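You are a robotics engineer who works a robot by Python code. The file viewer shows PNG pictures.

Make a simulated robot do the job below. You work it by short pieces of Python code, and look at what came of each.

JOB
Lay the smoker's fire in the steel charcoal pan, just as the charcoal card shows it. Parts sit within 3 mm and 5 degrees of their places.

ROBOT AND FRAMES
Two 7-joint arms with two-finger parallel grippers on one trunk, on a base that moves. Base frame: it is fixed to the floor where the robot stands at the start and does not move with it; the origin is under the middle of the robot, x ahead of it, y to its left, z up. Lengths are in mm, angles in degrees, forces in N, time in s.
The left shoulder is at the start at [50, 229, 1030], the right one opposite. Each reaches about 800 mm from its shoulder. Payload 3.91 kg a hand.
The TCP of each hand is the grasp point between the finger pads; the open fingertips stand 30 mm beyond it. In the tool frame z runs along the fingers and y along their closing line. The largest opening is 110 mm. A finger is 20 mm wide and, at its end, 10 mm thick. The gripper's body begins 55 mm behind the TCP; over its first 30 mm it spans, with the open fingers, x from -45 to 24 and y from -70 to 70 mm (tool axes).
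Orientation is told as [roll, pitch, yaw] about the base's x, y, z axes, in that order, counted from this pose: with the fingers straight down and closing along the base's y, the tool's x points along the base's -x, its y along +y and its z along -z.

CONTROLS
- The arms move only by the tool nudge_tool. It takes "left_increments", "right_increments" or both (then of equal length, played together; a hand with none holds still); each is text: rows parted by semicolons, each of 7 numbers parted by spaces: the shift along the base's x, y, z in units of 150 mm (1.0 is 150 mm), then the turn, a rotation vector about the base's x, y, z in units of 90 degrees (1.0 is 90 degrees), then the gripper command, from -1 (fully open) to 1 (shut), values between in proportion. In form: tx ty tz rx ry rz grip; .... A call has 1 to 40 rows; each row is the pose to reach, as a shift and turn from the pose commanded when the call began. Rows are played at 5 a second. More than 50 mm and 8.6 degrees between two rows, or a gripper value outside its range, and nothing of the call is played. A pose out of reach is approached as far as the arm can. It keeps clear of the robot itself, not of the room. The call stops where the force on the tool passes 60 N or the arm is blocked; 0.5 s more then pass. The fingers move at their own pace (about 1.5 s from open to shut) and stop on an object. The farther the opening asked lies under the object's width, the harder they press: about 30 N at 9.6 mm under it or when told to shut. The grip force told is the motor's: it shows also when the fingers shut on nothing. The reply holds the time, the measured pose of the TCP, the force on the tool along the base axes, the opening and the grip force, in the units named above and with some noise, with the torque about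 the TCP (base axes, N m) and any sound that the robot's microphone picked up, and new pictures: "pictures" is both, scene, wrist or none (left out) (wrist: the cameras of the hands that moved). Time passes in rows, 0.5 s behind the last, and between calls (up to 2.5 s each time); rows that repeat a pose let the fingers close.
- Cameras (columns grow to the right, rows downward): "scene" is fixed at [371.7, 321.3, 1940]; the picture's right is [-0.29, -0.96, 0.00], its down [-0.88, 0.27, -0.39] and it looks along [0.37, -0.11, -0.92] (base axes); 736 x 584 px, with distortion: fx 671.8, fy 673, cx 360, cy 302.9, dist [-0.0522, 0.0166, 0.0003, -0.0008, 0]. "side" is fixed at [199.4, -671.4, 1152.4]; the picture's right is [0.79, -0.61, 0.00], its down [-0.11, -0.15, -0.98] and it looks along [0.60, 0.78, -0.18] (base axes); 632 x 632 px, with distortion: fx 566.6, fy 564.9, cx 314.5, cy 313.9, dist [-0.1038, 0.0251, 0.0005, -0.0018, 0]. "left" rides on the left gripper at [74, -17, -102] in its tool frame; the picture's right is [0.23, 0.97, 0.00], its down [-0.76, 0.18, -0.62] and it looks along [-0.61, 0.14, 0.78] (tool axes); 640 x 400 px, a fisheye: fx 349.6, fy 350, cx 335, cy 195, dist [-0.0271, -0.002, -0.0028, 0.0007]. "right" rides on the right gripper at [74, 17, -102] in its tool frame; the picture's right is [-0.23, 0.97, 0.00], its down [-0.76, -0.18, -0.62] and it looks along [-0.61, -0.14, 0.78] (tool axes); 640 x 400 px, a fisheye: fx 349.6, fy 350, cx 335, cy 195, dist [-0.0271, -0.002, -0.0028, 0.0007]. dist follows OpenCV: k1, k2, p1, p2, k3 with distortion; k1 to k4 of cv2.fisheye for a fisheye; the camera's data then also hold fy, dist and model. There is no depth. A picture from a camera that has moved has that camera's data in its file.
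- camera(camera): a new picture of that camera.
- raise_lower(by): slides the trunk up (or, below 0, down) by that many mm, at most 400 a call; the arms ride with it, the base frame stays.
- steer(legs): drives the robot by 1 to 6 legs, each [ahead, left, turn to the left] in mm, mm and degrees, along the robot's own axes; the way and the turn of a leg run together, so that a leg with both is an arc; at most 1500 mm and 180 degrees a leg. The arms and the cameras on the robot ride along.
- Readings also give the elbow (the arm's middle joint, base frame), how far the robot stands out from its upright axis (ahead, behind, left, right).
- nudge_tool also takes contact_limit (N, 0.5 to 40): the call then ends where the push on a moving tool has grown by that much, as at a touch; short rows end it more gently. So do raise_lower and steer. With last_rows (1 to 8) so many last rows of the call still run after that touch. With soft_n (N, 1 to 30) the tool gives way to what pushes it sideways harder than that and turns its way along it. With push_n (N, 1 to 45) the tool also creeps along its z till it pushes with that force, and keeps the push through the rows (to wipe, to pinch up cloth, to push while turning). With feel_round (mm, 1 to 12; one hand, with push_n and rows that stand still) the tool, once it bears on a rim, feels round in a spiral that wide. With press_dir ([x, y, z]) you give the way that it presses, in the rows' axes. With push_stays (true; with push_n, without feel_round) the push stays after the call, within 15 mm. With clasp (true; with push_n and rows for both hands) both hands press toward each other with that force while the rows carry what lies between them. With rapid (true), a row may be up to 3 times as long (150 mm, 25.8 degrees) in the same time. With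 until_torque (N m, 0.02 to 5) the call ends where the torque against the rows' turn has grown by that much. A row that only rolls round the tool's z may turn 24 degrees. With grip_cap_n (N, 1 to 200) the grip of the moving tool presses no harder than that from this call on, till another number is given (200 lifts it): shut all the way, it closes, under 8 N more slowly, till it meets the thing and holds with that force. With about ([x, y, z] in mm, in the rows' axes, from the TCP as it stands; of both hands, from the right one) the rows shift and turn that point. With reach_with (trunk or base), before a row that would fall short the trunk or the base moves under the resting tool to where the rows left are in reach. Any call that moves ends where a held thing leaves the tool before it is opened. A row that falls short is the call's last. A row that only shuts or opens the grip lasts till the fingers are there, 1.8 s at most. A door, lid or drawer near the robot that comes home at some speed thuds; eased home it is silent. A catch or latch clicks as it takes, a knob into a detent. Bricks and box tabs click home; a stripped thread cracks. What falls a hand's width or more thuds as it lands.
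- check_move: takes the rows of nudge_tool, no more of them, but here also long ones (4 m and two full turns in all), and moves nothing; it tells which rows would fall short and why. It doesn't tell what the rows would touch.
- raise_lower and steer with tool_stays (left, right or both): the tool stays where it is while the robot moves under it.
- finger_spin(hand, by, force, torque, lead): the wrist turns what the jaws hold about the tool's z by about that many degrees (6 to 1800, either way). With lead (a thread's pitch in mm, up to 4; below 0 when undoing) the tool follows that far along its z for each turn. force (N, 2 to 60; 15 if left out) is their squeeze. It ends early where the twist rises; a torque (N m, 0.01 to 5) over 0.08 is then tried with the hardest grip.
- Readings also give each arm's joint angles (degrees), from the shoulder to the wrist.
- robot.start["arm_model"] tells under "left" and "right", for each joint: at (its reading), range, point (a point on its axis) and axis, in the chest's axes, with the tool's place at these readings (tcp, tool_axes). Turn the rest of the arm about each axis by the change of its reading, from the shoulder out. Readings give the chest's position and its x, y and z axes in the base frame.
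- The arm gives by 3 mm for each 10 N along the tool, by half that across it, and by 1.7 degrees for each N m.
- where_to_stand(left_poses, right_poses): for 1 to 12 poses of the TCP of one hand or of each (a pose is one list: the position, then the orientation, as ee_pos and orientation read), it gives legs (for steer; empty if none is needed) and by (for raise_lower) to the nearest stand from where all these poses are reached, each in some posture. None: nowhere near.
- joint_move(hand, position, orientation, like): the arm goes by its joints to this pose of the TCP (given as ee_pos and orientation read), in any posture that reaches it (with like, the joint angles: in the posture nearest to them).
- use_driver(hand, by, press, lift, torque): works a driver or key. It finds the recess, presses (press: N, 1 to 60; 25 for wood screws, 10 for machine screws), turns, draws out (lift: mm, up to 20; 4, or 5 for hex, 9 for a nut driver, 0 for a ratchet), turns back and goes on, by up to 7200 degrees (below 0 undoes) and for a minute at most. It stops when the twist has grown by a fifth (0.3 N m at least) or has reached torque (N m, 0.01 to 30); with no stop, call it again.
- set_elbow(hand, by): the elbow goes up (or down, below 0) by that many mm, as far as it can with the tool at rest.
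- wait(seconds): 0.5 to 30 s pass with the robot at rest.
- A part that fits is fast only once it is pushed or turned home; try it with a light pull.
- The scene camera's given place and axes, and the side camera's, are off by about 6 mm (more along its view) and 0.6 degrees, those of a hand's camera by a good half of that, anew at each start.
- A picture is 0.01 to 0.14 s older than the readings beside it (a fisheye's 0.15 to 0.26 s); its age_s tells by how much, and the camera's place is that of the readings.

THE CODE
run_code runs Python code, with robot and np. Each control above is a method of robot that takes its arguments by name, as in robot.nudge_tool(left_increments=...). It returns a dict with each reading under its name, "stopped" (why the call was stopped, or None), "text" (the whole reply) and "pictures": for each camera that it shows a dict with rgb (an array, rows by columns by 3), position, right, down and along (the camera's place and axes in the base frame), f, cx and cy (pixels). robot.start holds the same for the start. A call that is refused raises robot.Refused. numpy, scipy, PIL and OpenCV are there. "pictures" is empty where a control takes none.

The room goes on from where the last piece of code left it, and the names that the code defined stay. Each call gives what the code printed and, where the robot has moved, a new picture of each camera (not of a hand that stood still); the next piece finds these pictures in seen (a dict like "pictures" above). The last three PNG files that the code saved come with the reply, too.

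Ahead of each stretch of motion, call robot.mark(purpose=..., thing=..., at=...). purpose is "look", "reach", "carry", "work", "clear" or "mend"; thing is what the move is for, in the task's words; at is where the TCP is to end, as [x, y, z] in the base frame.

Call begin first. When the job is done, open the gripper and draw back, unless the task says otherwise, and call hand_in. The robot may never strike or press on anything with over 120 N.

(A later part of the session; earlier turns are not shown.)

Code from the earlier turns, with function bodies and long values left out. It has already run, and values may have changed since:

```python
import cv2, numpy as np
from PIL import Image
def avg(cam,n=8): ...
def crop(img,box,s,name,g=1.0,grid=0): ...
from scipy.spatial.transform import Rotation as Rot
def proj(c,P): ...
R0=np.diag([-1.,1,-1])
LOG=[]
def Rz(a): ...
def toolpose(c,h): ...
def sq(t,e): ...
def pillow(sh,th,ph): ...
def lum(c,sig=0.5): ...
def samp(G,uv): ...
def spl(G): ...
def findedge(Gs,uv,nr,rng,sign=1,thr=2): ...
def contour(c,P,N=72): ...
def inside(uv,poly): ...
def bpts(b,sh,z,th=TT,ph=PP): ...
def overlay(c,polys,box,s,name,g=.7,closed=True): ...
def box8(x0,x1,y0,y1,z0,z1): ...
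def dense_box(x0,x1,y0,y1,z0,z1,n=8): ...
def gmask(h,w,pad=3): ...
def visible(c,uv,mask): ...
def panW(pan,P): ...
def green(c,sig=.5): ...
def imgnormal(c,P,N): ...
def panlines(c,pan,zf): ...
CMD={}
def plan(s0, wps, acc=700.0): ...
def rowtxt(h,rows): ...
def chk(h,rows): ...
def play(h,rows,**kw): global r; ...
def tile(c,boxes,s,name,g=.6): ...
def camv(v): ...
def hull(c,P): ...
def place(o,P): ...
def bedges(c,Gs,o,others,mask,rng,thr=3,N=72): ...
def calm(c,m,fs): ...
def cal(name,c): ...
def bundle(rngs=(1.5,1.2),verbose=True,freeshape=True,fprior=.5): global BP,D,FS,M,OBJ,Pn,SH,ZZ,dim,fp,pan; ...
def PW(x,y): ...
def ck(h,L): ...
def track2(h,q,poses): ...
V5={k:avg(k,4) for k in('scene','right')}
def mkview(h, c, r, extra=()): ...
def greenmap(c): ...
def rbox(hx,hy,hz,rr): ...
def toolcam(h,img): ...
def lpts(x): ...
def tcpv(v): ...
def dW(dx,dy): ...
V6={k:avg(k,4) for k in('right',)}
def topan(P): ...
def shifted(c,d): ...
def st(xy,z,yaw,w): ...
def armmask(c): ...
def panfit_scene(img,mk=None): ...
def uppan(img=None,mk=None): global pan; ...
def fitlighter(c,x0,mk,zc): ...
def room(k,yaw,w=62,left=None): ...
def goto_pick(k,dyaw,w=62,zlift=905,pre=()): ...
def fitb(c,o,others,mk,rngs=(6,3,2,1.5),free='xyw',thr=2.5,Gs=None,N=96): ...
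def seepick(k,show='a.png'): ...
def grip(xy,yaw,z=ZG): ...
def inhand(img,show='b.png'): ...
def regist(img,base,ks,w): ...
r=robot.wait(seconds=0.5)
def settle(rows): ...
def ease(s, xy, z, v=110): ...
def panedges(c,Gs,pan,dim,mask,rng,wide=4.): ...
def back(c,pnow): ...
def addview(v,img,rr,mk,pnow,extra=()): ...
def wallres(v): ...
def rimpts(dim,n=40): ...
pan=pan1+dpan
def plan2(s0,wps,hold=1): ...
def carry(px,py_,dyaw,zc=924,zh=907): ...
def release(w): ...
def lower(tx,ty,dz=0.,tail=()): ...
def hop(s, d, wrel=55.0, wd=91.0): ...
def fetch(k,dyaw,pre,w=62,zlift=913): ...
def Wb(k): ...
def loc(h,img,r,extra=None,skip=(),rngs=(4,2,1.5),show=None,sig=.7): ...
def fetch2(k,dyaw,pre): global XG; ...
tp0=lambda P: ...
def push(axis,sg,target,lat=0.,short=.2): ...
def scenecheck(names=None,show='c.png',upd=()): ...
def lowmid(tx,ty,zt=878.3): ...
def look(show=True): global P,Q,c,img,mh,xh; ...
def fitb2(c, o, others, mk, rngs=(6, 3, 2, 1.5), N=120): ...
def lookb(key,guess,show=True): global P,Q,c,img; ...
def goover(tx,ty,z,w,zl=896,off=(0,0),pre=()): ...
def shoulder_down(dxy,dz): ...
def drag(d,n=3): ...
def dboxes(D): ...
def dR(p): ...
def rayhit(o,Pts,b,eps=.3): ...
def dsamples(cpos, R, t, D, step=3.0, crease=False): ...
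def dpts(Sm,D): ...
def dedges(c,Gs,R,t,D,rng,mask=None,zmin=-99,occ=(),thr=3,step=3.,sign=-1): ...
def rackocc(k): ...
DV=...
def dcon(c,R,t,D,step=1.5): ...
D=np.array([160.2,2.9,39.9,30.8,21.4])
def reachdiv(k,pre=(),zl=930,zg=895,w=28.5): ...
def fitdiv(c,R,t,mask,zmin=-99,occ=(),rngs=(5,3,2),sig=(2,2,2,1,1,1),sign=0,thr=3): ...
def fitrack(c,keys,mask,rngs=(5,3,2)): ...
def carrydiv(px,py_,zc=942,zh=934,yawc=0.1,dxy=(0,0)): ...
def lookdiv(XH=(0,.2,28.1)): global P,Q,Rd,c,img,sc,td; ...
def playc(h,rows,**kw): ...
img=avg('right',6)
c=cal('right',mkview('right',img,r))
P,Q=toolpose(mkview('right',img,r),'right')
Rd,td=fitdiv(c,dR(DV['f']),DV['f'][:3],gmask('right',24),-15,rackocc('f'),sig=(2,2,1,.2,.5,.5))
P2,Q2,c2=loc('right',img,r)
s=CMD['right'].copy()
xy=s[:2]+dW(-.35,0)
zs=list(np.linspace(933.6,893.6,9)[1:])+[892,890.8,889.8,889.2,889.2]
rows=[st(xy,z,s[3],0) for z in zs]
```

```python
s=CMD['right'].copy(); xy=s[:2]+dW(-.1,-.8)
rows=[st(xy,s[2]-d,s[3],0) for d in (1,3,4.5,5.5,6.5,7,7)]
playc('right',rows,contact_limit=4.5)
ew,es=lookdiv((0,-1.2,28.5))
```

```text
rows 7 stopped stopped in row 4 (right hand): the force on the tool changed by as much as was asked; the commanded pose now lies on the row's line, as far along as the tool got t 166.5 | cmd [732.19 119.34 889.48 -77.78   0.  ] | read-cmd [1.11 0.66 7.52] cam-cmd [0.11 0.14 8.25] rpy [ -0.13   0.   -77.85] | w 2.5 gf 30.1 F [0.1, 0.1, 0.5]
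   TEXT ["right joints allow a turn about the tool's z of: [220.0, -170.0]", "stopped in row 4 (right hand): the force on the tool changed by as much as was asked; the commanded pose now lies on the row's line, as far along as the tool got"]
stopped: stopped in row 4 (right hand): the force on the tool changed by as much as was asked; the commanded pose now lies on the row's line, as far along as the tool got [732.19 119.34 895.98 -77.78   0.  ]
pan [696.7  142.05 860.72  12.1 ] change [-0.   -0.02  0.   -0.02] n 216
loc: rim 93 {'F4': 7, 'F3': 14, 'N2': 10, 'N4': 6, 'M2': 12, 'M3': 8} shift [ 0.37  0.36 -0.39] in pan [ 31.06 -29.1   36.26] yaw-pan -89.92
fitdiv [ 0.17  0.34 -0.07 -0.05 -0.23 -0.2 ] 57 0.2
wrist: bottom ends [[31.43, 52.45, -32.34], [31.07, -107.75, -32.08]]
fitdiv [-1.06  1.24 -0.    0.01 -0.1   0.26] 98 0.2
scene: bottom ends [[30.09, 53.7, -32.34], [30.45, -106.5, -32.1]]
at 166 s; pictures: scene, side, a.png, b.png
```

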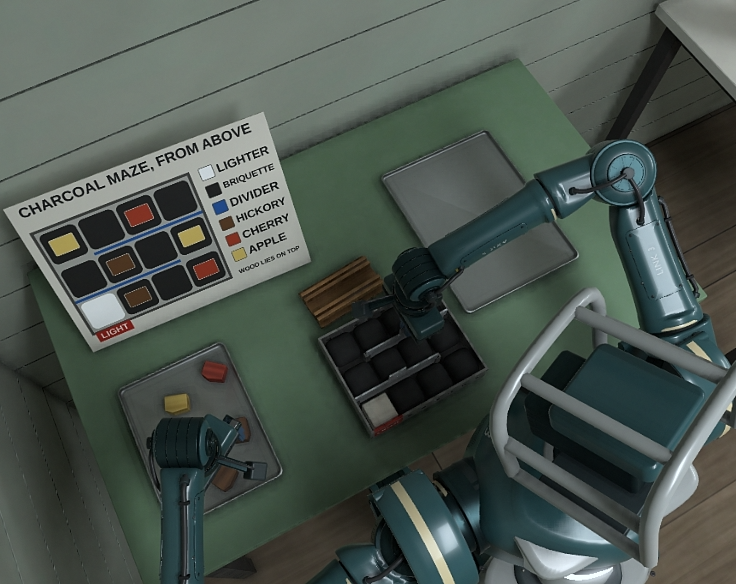

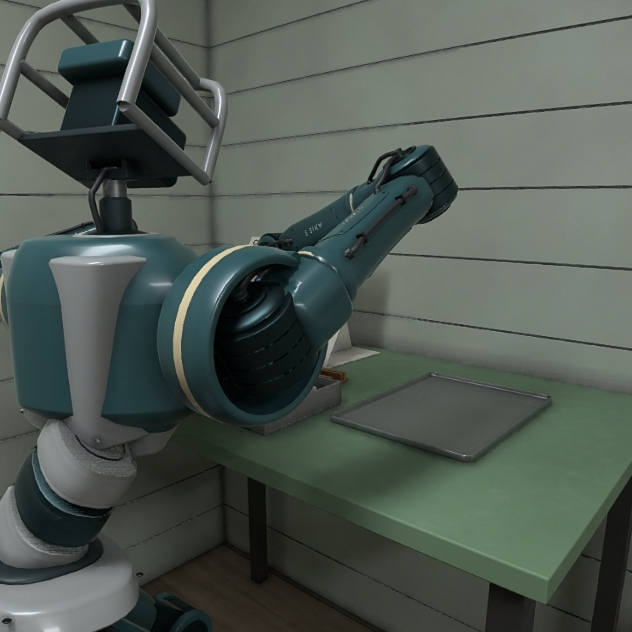

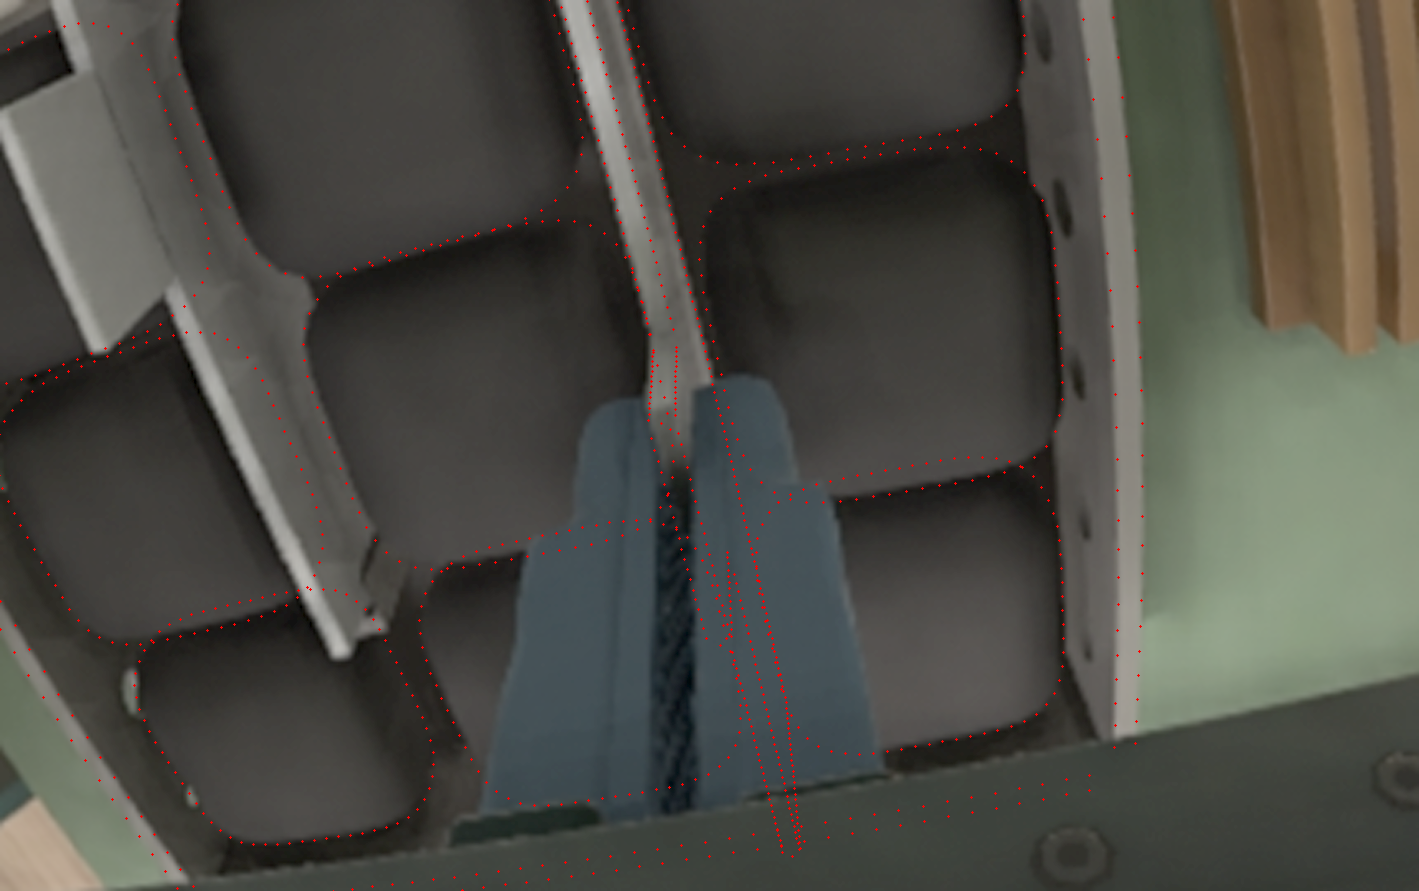

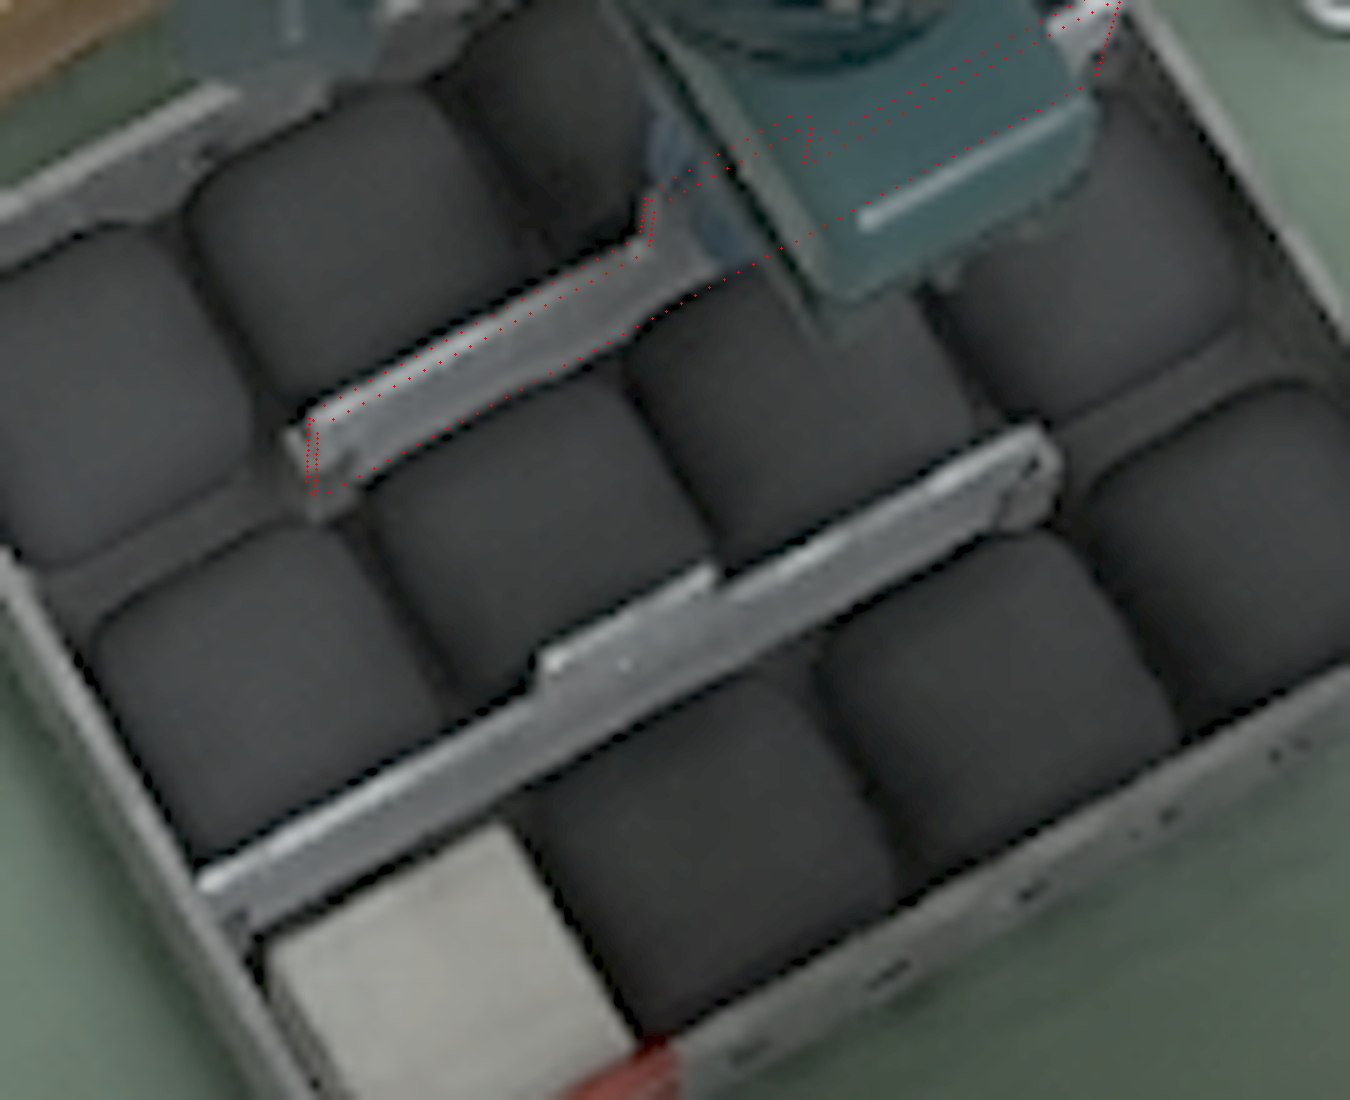

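```python
sc=avg('scene',16); crop(sc['rgb'],(425,290,465,325),24,'a.png',g=.55); crop(sc['rgb'],(350,338,390,373),24,'b.png',g=.55)
for k in ['V1','V2','V3','V4','V5','V6','V7','V8','V9','V10','V11','V12']:
    v=globals()[k]
    if isinstance(v,dict):
        if 'rgb' in v: print(k,v['position'],v['rgb'].shape)
        else: print(k,{q:np.round(w['position']) for q,w in v.items() if isinstance(w,dict) and 'position' in w})
    else: print(k,type(v))
print(r['text']); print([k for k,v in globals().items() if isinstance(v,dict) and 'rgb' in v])
```

```text
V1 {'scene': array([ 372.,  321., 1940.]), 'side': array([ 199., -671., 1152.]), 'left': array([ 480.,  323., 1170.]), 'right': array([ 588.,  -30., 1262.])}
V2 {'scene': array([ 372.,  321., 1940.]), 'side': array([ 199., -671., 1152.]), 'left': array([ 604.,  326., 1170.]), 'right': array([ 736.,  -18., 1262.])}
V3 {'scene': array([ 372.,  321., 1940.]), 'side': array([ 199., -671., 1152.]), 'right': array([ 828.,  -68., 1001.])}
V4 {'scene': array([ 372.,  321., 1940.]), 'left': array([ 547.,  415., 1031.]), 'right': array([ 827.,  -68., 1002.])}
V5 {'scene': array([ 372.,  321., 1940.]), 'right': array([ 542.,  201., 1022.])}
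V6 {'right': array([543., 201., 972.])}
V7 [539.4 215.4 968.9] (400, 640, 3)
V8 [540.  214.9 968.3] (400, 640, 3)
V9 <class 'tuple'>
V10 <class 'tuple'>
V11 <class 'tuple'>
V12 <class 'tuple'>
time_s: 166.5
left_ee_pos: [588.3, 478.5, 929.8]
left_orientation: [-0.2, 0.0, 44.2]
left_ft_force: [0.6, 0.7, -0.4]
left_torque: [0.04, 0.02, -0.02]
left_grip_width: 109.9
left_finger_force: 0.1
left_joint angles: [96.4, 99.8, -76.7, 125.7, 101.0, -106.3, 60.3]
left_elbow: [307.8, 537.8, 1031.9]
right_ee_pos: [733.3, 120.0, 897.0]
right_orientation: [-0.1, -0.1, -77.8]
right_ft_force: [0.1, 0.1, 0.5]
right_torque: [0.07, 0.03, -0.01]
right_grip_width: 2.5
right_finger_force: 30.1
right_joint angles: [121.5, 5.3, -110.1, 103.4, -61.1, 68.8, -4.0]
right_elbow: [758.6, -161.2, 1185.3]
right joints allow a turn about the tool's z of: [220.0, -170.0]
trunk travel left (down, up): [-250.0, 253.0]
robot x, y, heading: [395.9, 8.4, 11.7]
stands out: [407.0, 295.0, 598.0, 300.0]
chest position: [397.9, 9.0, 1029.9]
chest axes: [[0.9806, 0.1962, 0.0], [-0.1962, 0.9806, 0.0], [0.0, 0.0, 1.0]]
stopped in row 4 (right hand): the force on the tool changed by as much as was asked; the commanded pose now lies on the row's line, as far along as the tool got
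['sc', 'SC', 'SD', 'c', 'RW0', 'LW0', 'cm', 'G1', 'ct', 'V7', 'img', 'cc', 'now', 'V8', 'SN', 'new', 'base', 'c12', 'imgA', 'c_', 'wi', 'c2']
at 166 s; pictures: a.png, b.png
```

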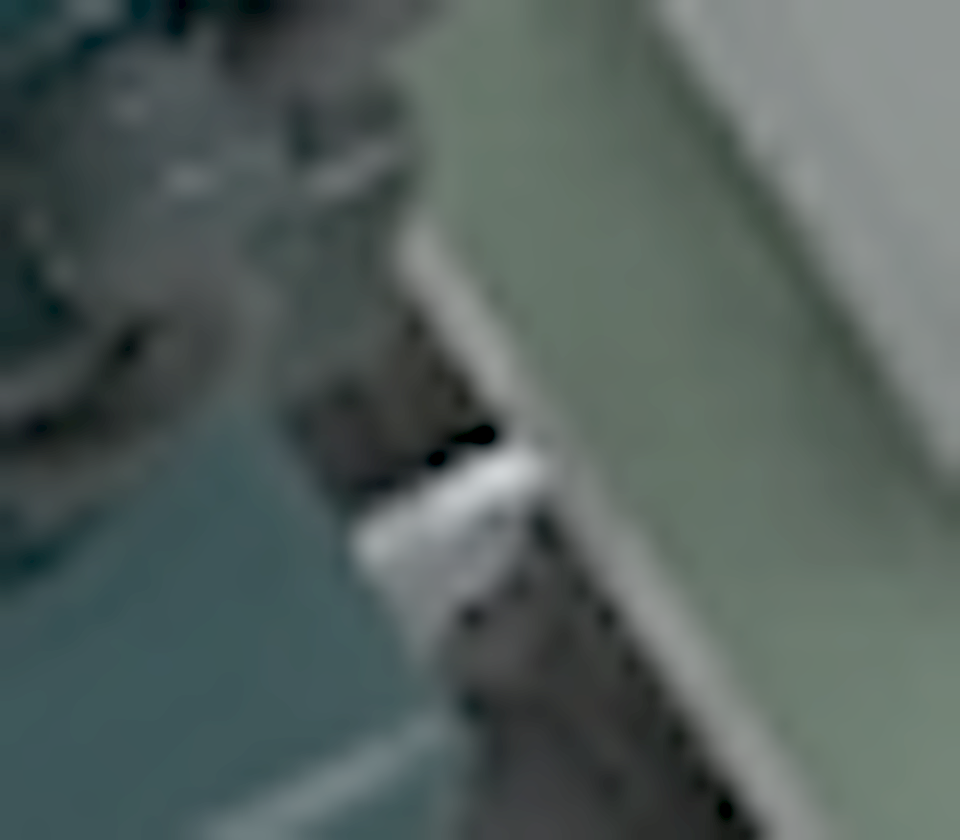

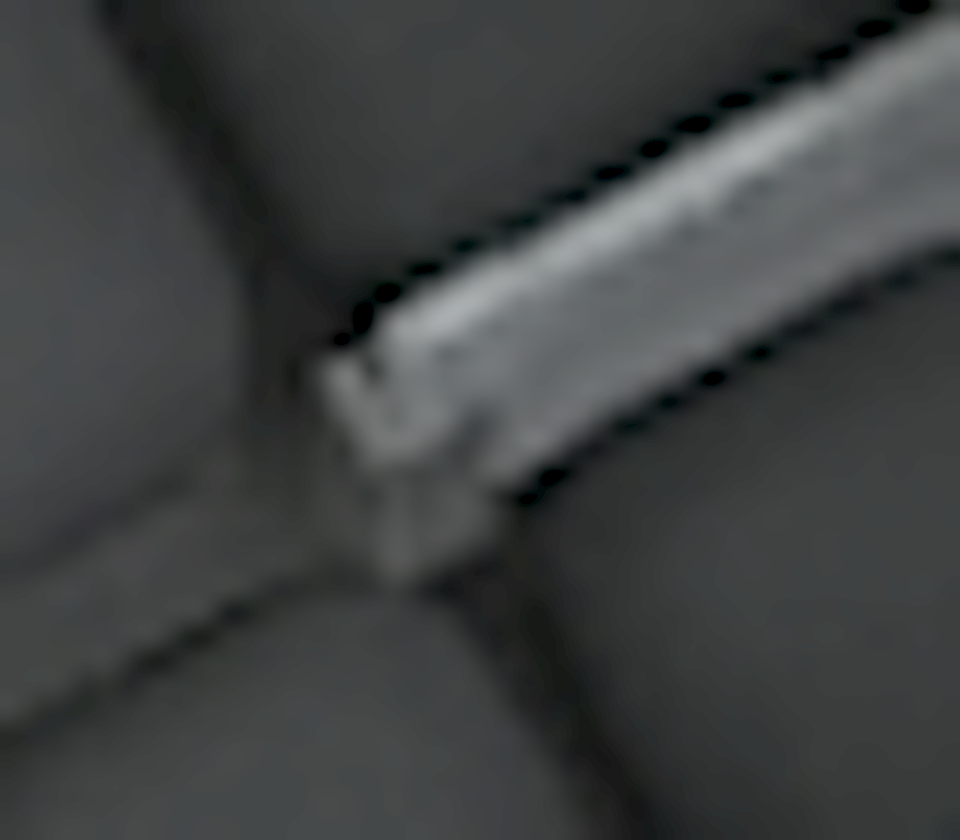

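```python
cand={}
for k in ['V7','V8','imgA','c12','cc','now','new','base','cm']:
    v=globals()[k]
    if v['rgb'].shape[0]==400: cand[k]=v
for k in ['V9','V10','V11','V12']:
    for q in globals()[k]:
        if isinstance(q,dict) and 'rgb' in q and q['rgb'].shape[0]==400: cand[k]=q
cand['V5']=V5['right']; cand['V6']=V6['right']
pts={'npost':[-30.4,-51,-22],'fpost':[30.4,51,-22],'fguide':[30.4,-106,-22],'nguide':[-30.4,106,-22]}
for k,v in cand.items():
    cc_=cal('right',v); print(k,topan(v['position']).round(),{n:proj(cc_,panW(pan,np.array([p],float)))[0].round().tolist() for n,p in pts.items()})
```

```text
V7 [-138.  105.  108.] {'npost': [132.0, 238.0], 'fpost': [314.0, 284.0], 'fguide': [127.0, 299.0], 'nguide': [391.0, 192.0]}
V8 [-138.  104.  108.] {'npost': [132.0, 238.0], 'fpost': [315.0, 284.0], 'fguide': [127.0, 299.0], 'nguide': [393.0, 192.0]}
imgA [ 17.  -7. 119.] {'npost': [256.0, 83.0], 'fpost': [340.0, -169.0], 'fguide': [412.0, 160.0], 'nguide': [170.0, -203.0]}
c12 [-10.  41. 110.] {'npost': [115.0, -8.0], 'fpost': [390.0, 52.0], 'fguide': [87.0, 141.0], 'nguide': [499.0, -102.0]}
cc [-136.  102.  109.] {'npost': [134.0, 234.0], 'fpost': [319.0, 281.0], 'fguide': [129.0, 297.0], 'nguide': [397.0, 187.0]}
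new [-13.  45. 150.] {'npost': [151.0, -11.0], 'fpost': [371.0, 38.0], 'fguide': [119.0, 114.0], 'nguide': [457.0, -88.0]}
base [  86. -236.  141.] {'npost': [541.0, -244.0], 'fpost': [672.0, -151.0], 'fguide': [526.0, -183.0], 'nguide': [668.0, -197.0]}
cm [-638.    7. -963.] {'npost': [311.0, -213.0], 'fpost': [350.0, -226.0], 'fguide': [290.0, -224.0], 'nguide': [371.0, -213.0]}
V9 [  65. -183.  139.] {'npost': [562.0, -180.0], 'fpost': [683.0, -48.0], 'fguide': [494.0, -111.0], 'nguide': [705.0, -95.0]}
V10 [-13.  45. 150.] {'npost': [151.0, -11.0], 'fpost': [371.0, 38.0], 'fguide': [119.0, 114.0], 'nguide': [457.0, -88.0]}
V11 [-13.  45. 150.] {'npost': [152.0, -11.0], 'fpost': [371.0, 38.0], 'fguide': [119.0, 114.0], 'nguide': [457.0, -88.0]}
V12 [-11.  46. 107.] {'npost': [104.0, 0.0], 'fpost': [379.0, 58.0], 'fguide': [80.0, 149.0], 'nguide': [490.0, -103.0]}
V5 [-139.   90.  161.] {'npost': [177.0, 182.0], 'fpost': [337.0, 222.0], 'fguide': [160.0, 250.0], 'nguide': [404.0, 134.0]}
V6 [-138.   90.  111.] {'npost': [150.0, 231.0], 'fpost': [338.0, 277.0], 'fguide': [141.0, 296.0], 'nguide': [421.0, 182.0]}
at 166 s; pictures: none, as the robot has not moved
```

```python
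tile(cand['imgA'],[(226,50,296,130),(377,120,447,200)],10,'a.png',g=.45)
tile(cand['c12'],[(355,15,425,95),(52,100,122,180)],10,'b.png',g=.45)
tile(cand['V6'],[(385,135,455,215),(115,190,185,270)],10,'c.png',g=.55)
```

```text
at 166 s; pictures: a.png, b.png, c.png
```

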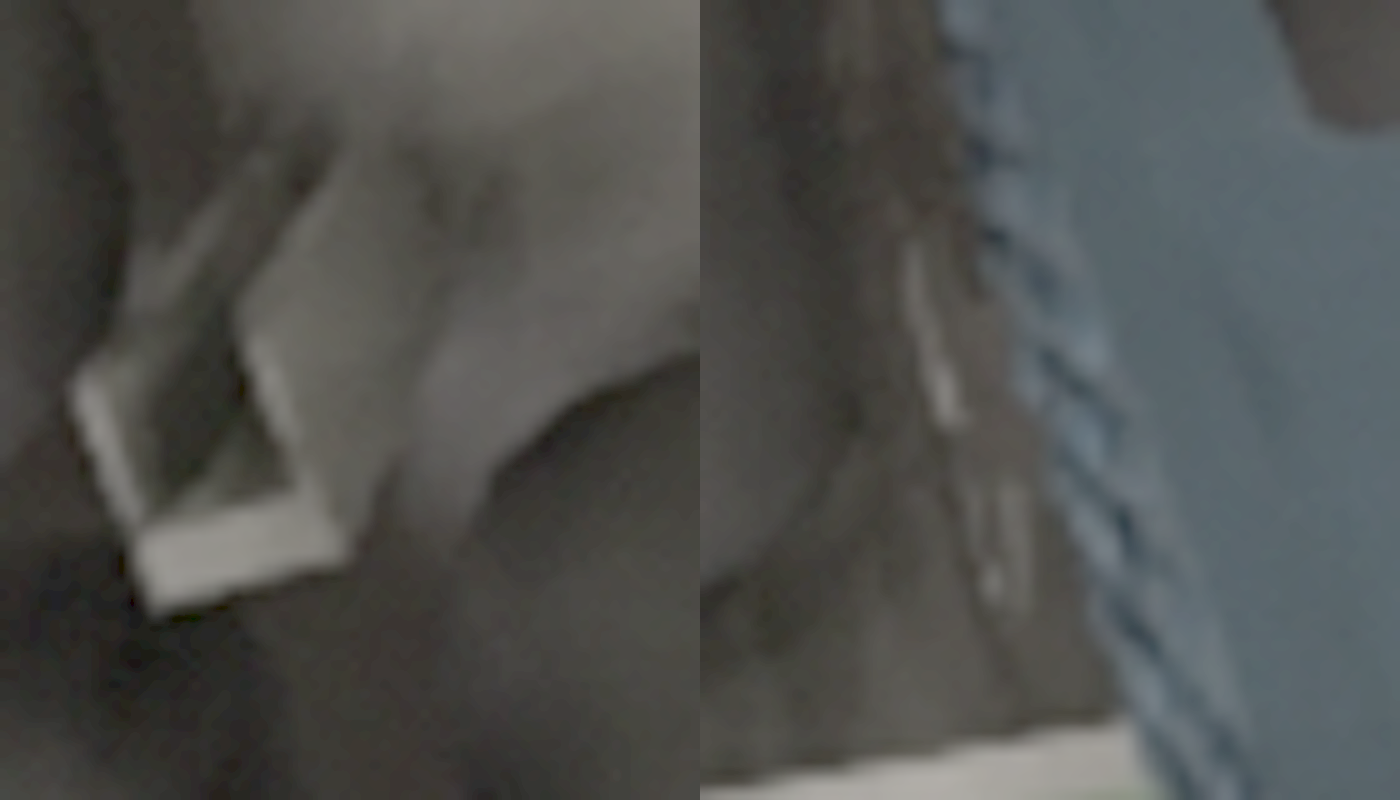

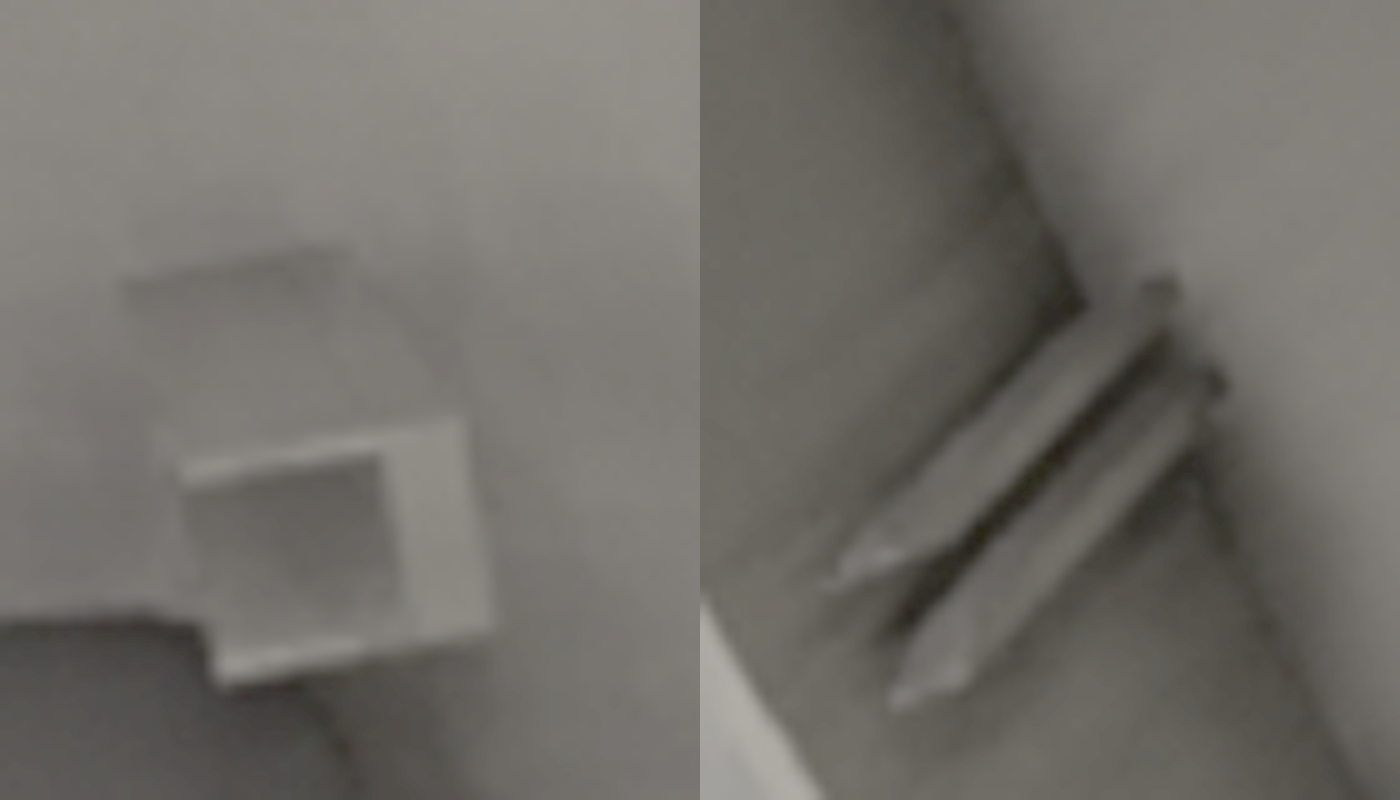

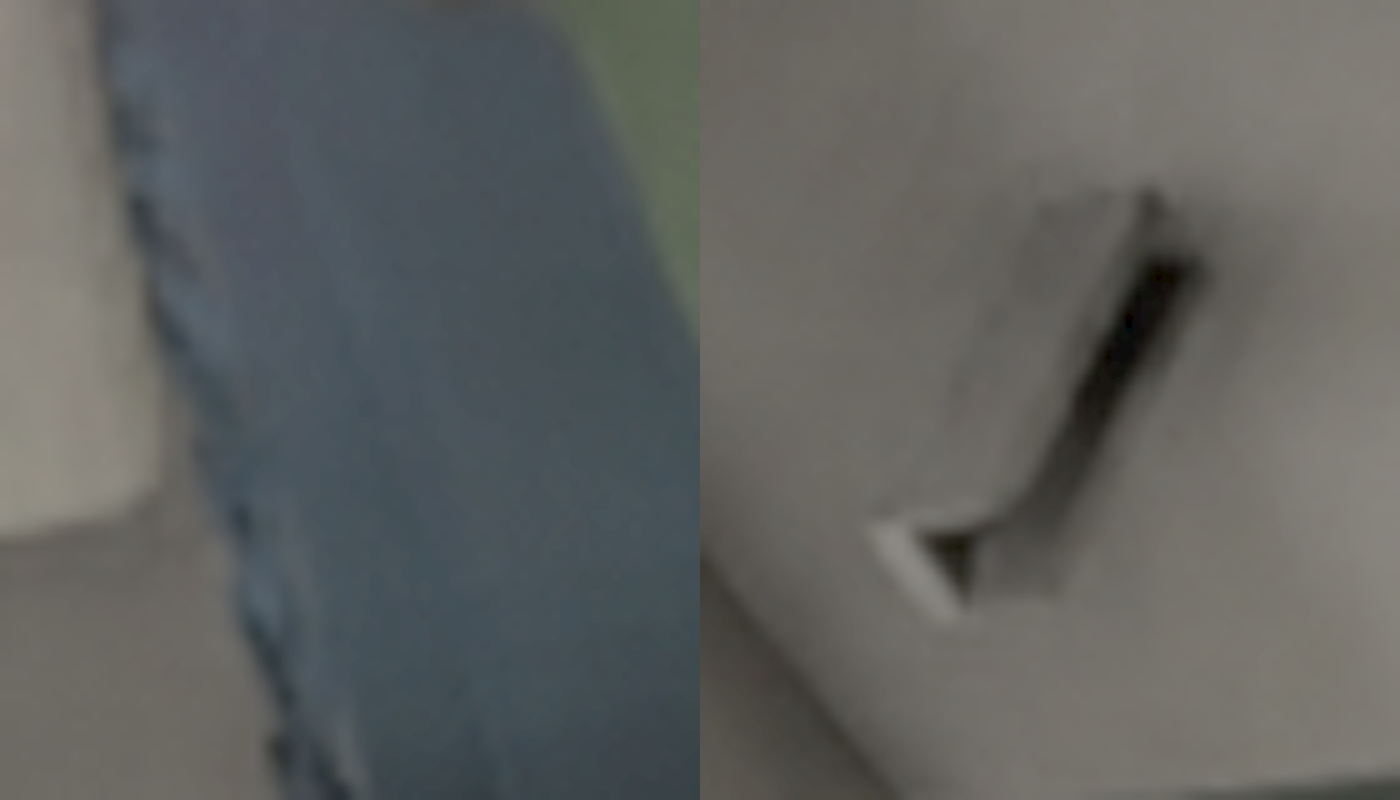

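```python
q=robot.camera(camera='right'); print([k for k in q]); print(q['text'][:300])
for L_ in LOG[-12:]: print(L_['time_s'],L_['right_ee_pos'],L_['right_orientation'],L_['right_ft_force'],L_['right_torque'],L_['right_grip_width'],[l for l in L_['text'].split('\n') if 'sound' in l or 'hear' in l or 'click' in l])
# heights of both dividers from the scene and wrist pictures together
cs=cal('scene',sc); img=avg('right',10); P,Q,c=loc('right',img,r,None)
Rn=Rz(pan[3]); tn=panW(pan,np.array([[-30.4,27.7,2.9]]))[0]
Rn2,tn2=fitdiv(c,Rn,tn,gmask('right',3),zmin=-5,rngs=(4,2,1.5),sig=(1,1,2,.5,.5,1),sign=-1); print('near divider by wrist',topan(tn2))
overlay(c,[dcon(c,Rn2,tn2,D)],(110,0,300,220),5,'a.png',g=.6)
```

```text
['stopped', 'text', 'taken', 'pictures']
taken
147.3 [763.2, 128.1, 886.8] [0.3, 0.0, -78.2] [2.6, -0.6, 5.1] [0.05, -0.06, 0.01] 29.0 []
149.4 [829.9, 196.9, 895.1] [0.0, 0.2, -73.4] [-0.2, 0.6, -0.1] [0.03, 0.03, -0.01] 28.3 []
150.4 [830.2, 196.9, 894.9] [0.0, 0.2, -73.4] [0.9, -0.7, 0.2] [0.01, 0.0, -0.02] 2.7 []
153.0 [660.7, 162.7, 933.7] [0.0, -0.1, -77.8] [0.9, -0.9, -1.9] [-0.02, 0.02, 0.0] 2.7 []
155.5 [660.7, 163.8, 891.8] [0.0, -0.1, -77.8] [0.9, 0.2, -1.6] [0.0, -0.03, 0.03] 2.7 []
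156.5 [660.9, 163.7, 891.6] [0.1, 0.1, -77.8] [-0.3, -1.5, -0.2] [0.13, 0.01, 0.01] 2.7 []
157.1 [663.4, 163.4, 892.2] [0.1, 0.1, -77.8] [0.1, 0.5, 0.1] [0.02, -0.01, 0.02] 23.6 []
159.5 [874.0, 206.9, 895.5] [-0.1, 0.0, -73.4] [0.4, 0.1, 0.1] [-0.01, -0.01, -0.01] 23.6 []
160.3 [874.0, 206.8, 895.4] [-0.1, 0.0, -73.4] [-0.1, 0.4, -0.2] [0.02, -0.02, 0.02] 2.7 []
162.9 [733.0, 120.0, 935.0] [0.0, -0.3, -77.8] [0.2, 0.1, -1.8] [0.0, 0.03, 0.01] 2.5 []
165.2 [731.6, 121.0, 897.0] [0.0, -0.3, -77.7] [0.0, 0.2, -1.7] [0.01, 0.05, 0.03] 2.5 []
166.5 [733.3, 120.0, 897.0] [-0.1, -0.1, -77.8] [0.1, 0.1, 0.5] [0.07, 0.03, -0.01] 2.5 []
loc: rim 92 {'F4': 7, 'F3': 14, 'N2': 10, 'N4': 5, 'M2': 13, 'M3': 13} shift [ 0.37  0.35 -0.43] in pan [ 31.06 -29.11  36.23] yaw-pan -89.92
fitdiv [ 2.03  1.31  3.54  1.    0.66 -0.54] 76 0.14
near divider by wrist [-28.37  29.01   6.44]
at 166 s; pictures: a.png
```

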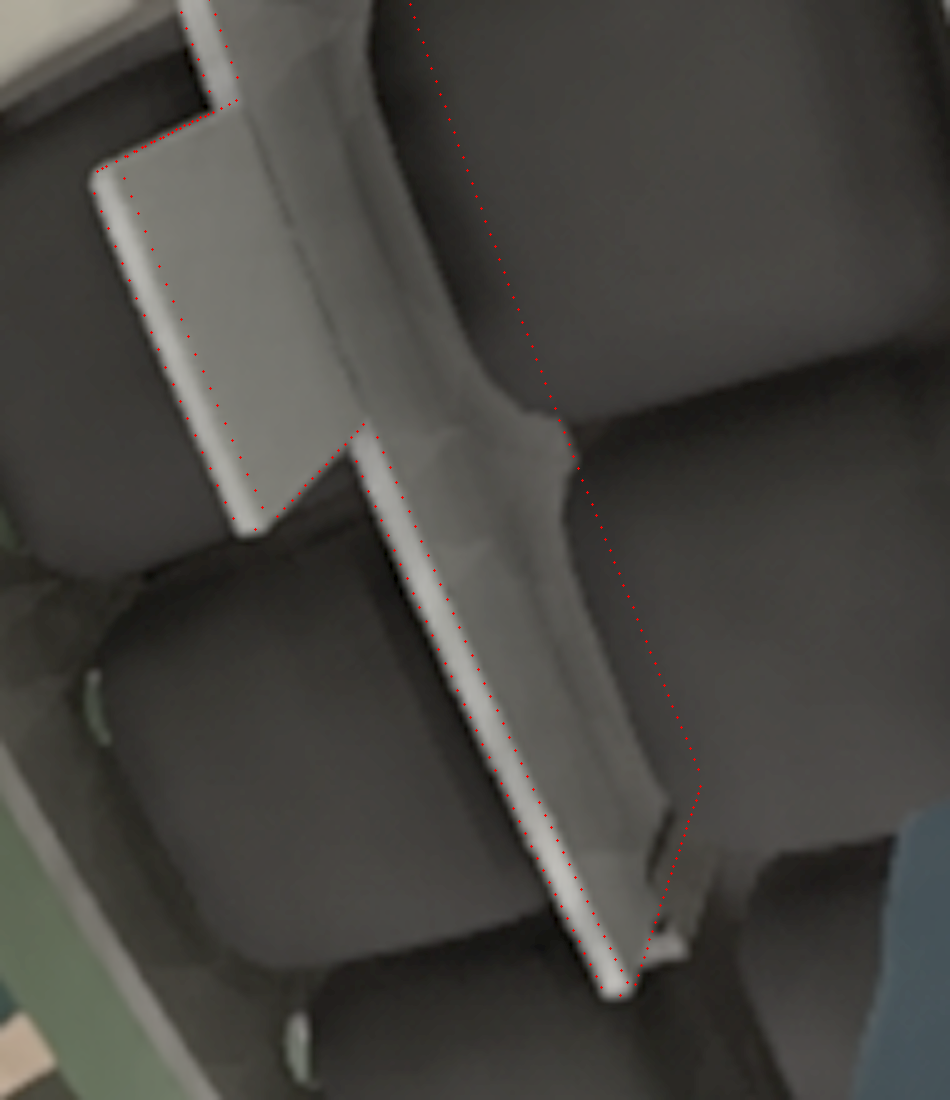

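```python
cs=cal('scene',sc); mk=armmask(cs)
for nm,x0,y0 in(('near',-30.4,27.7),('far',30.4,-27.7)):
    t0=panW(pan,np.array([[x0,y0,5.]]))[0]
    R_,t_=fitdiv(cs,Rz(pan[3]),t0,mk,zmin=-3,rngs=(2,1.5,1.2),sig=(.02,1,8,.1,.05,.2),sign=-1,thr=6); print(nm,'top centre if in the slot',topan(t_))
ct=toolcam('right',img); Rt=R0.T@Rz(90)
ims=[overlay(ct,[dcon(ct,Rt,-Rt@np.array(XH_),D,.8)],(305,80,365,160),11,None,g=.8) for XH_ in((0,-1.3,28.5),(0,-1.3,33.5))]
Image.fromarray(np.hstack(ims)).save('a.png')
```

```text
fitdiv [ 0.    1.53 -0.11  0.01 -0.    0.07] 130 0.09
near top centre if in the slot [-30.4   29.23   4.89]
fitdiv [ 0.    0.98  0.77  0.    0.   -0.  ] 67 0.11
far top centre if in the slot [ 30.4  -26.72   5.77]
at 166 s; pictures: a.png
```

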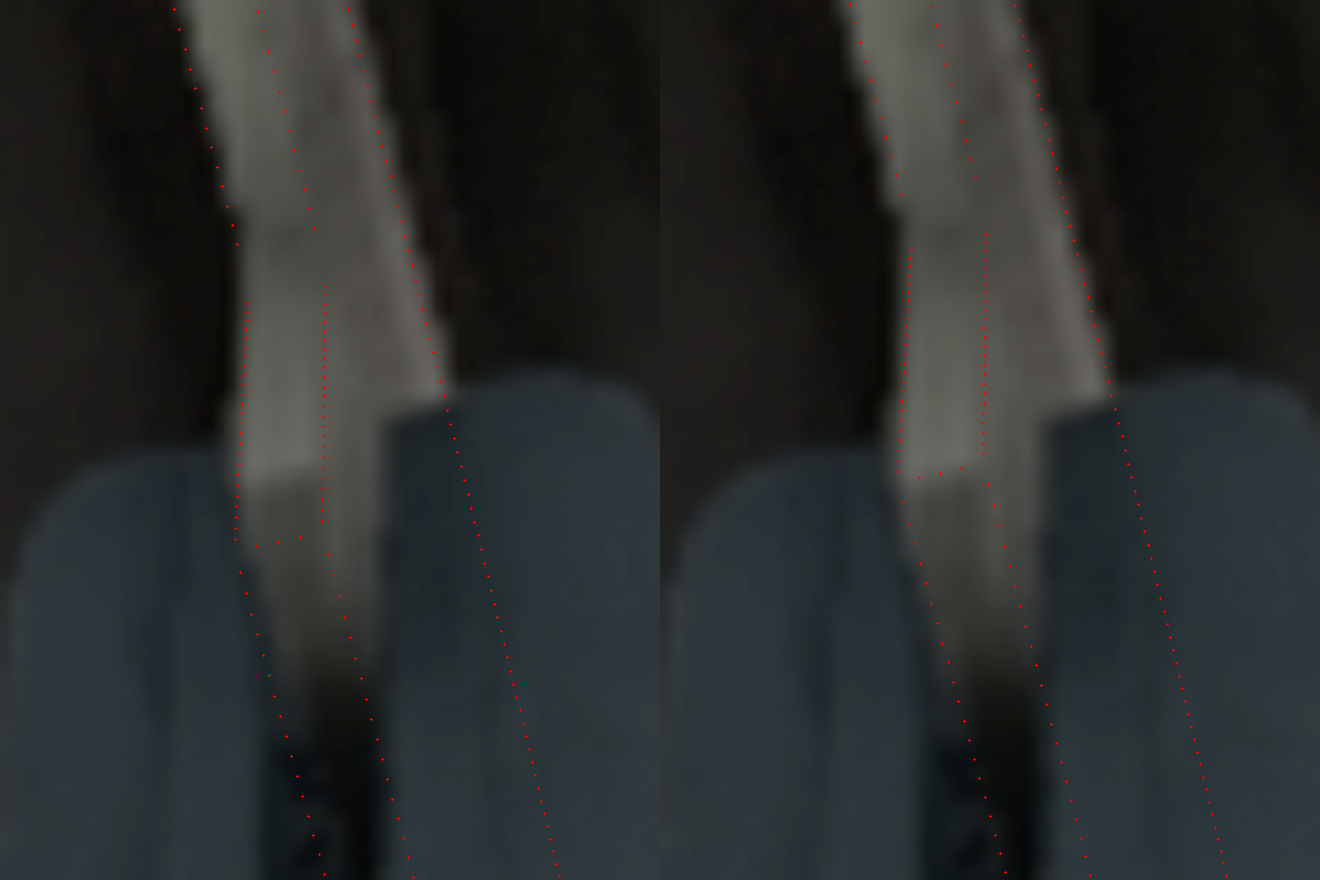

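```python
LW=avg('left',12); crop(LW['rgb'],(0,0,640,400),2.2,'a.png',g=.8)
crop(sc['rgb'],(115,335,295,520),6,'b.png',g=.8)
cl=camv('l2'); print(cl['position']); crop(cl['rgb'],(250,0,640,260),3.6,'c.png',g=.8)
```

```text
[ 605.86  327.36 1173.84]
at 166 s; pictures: a.png, b.png, c.png
```

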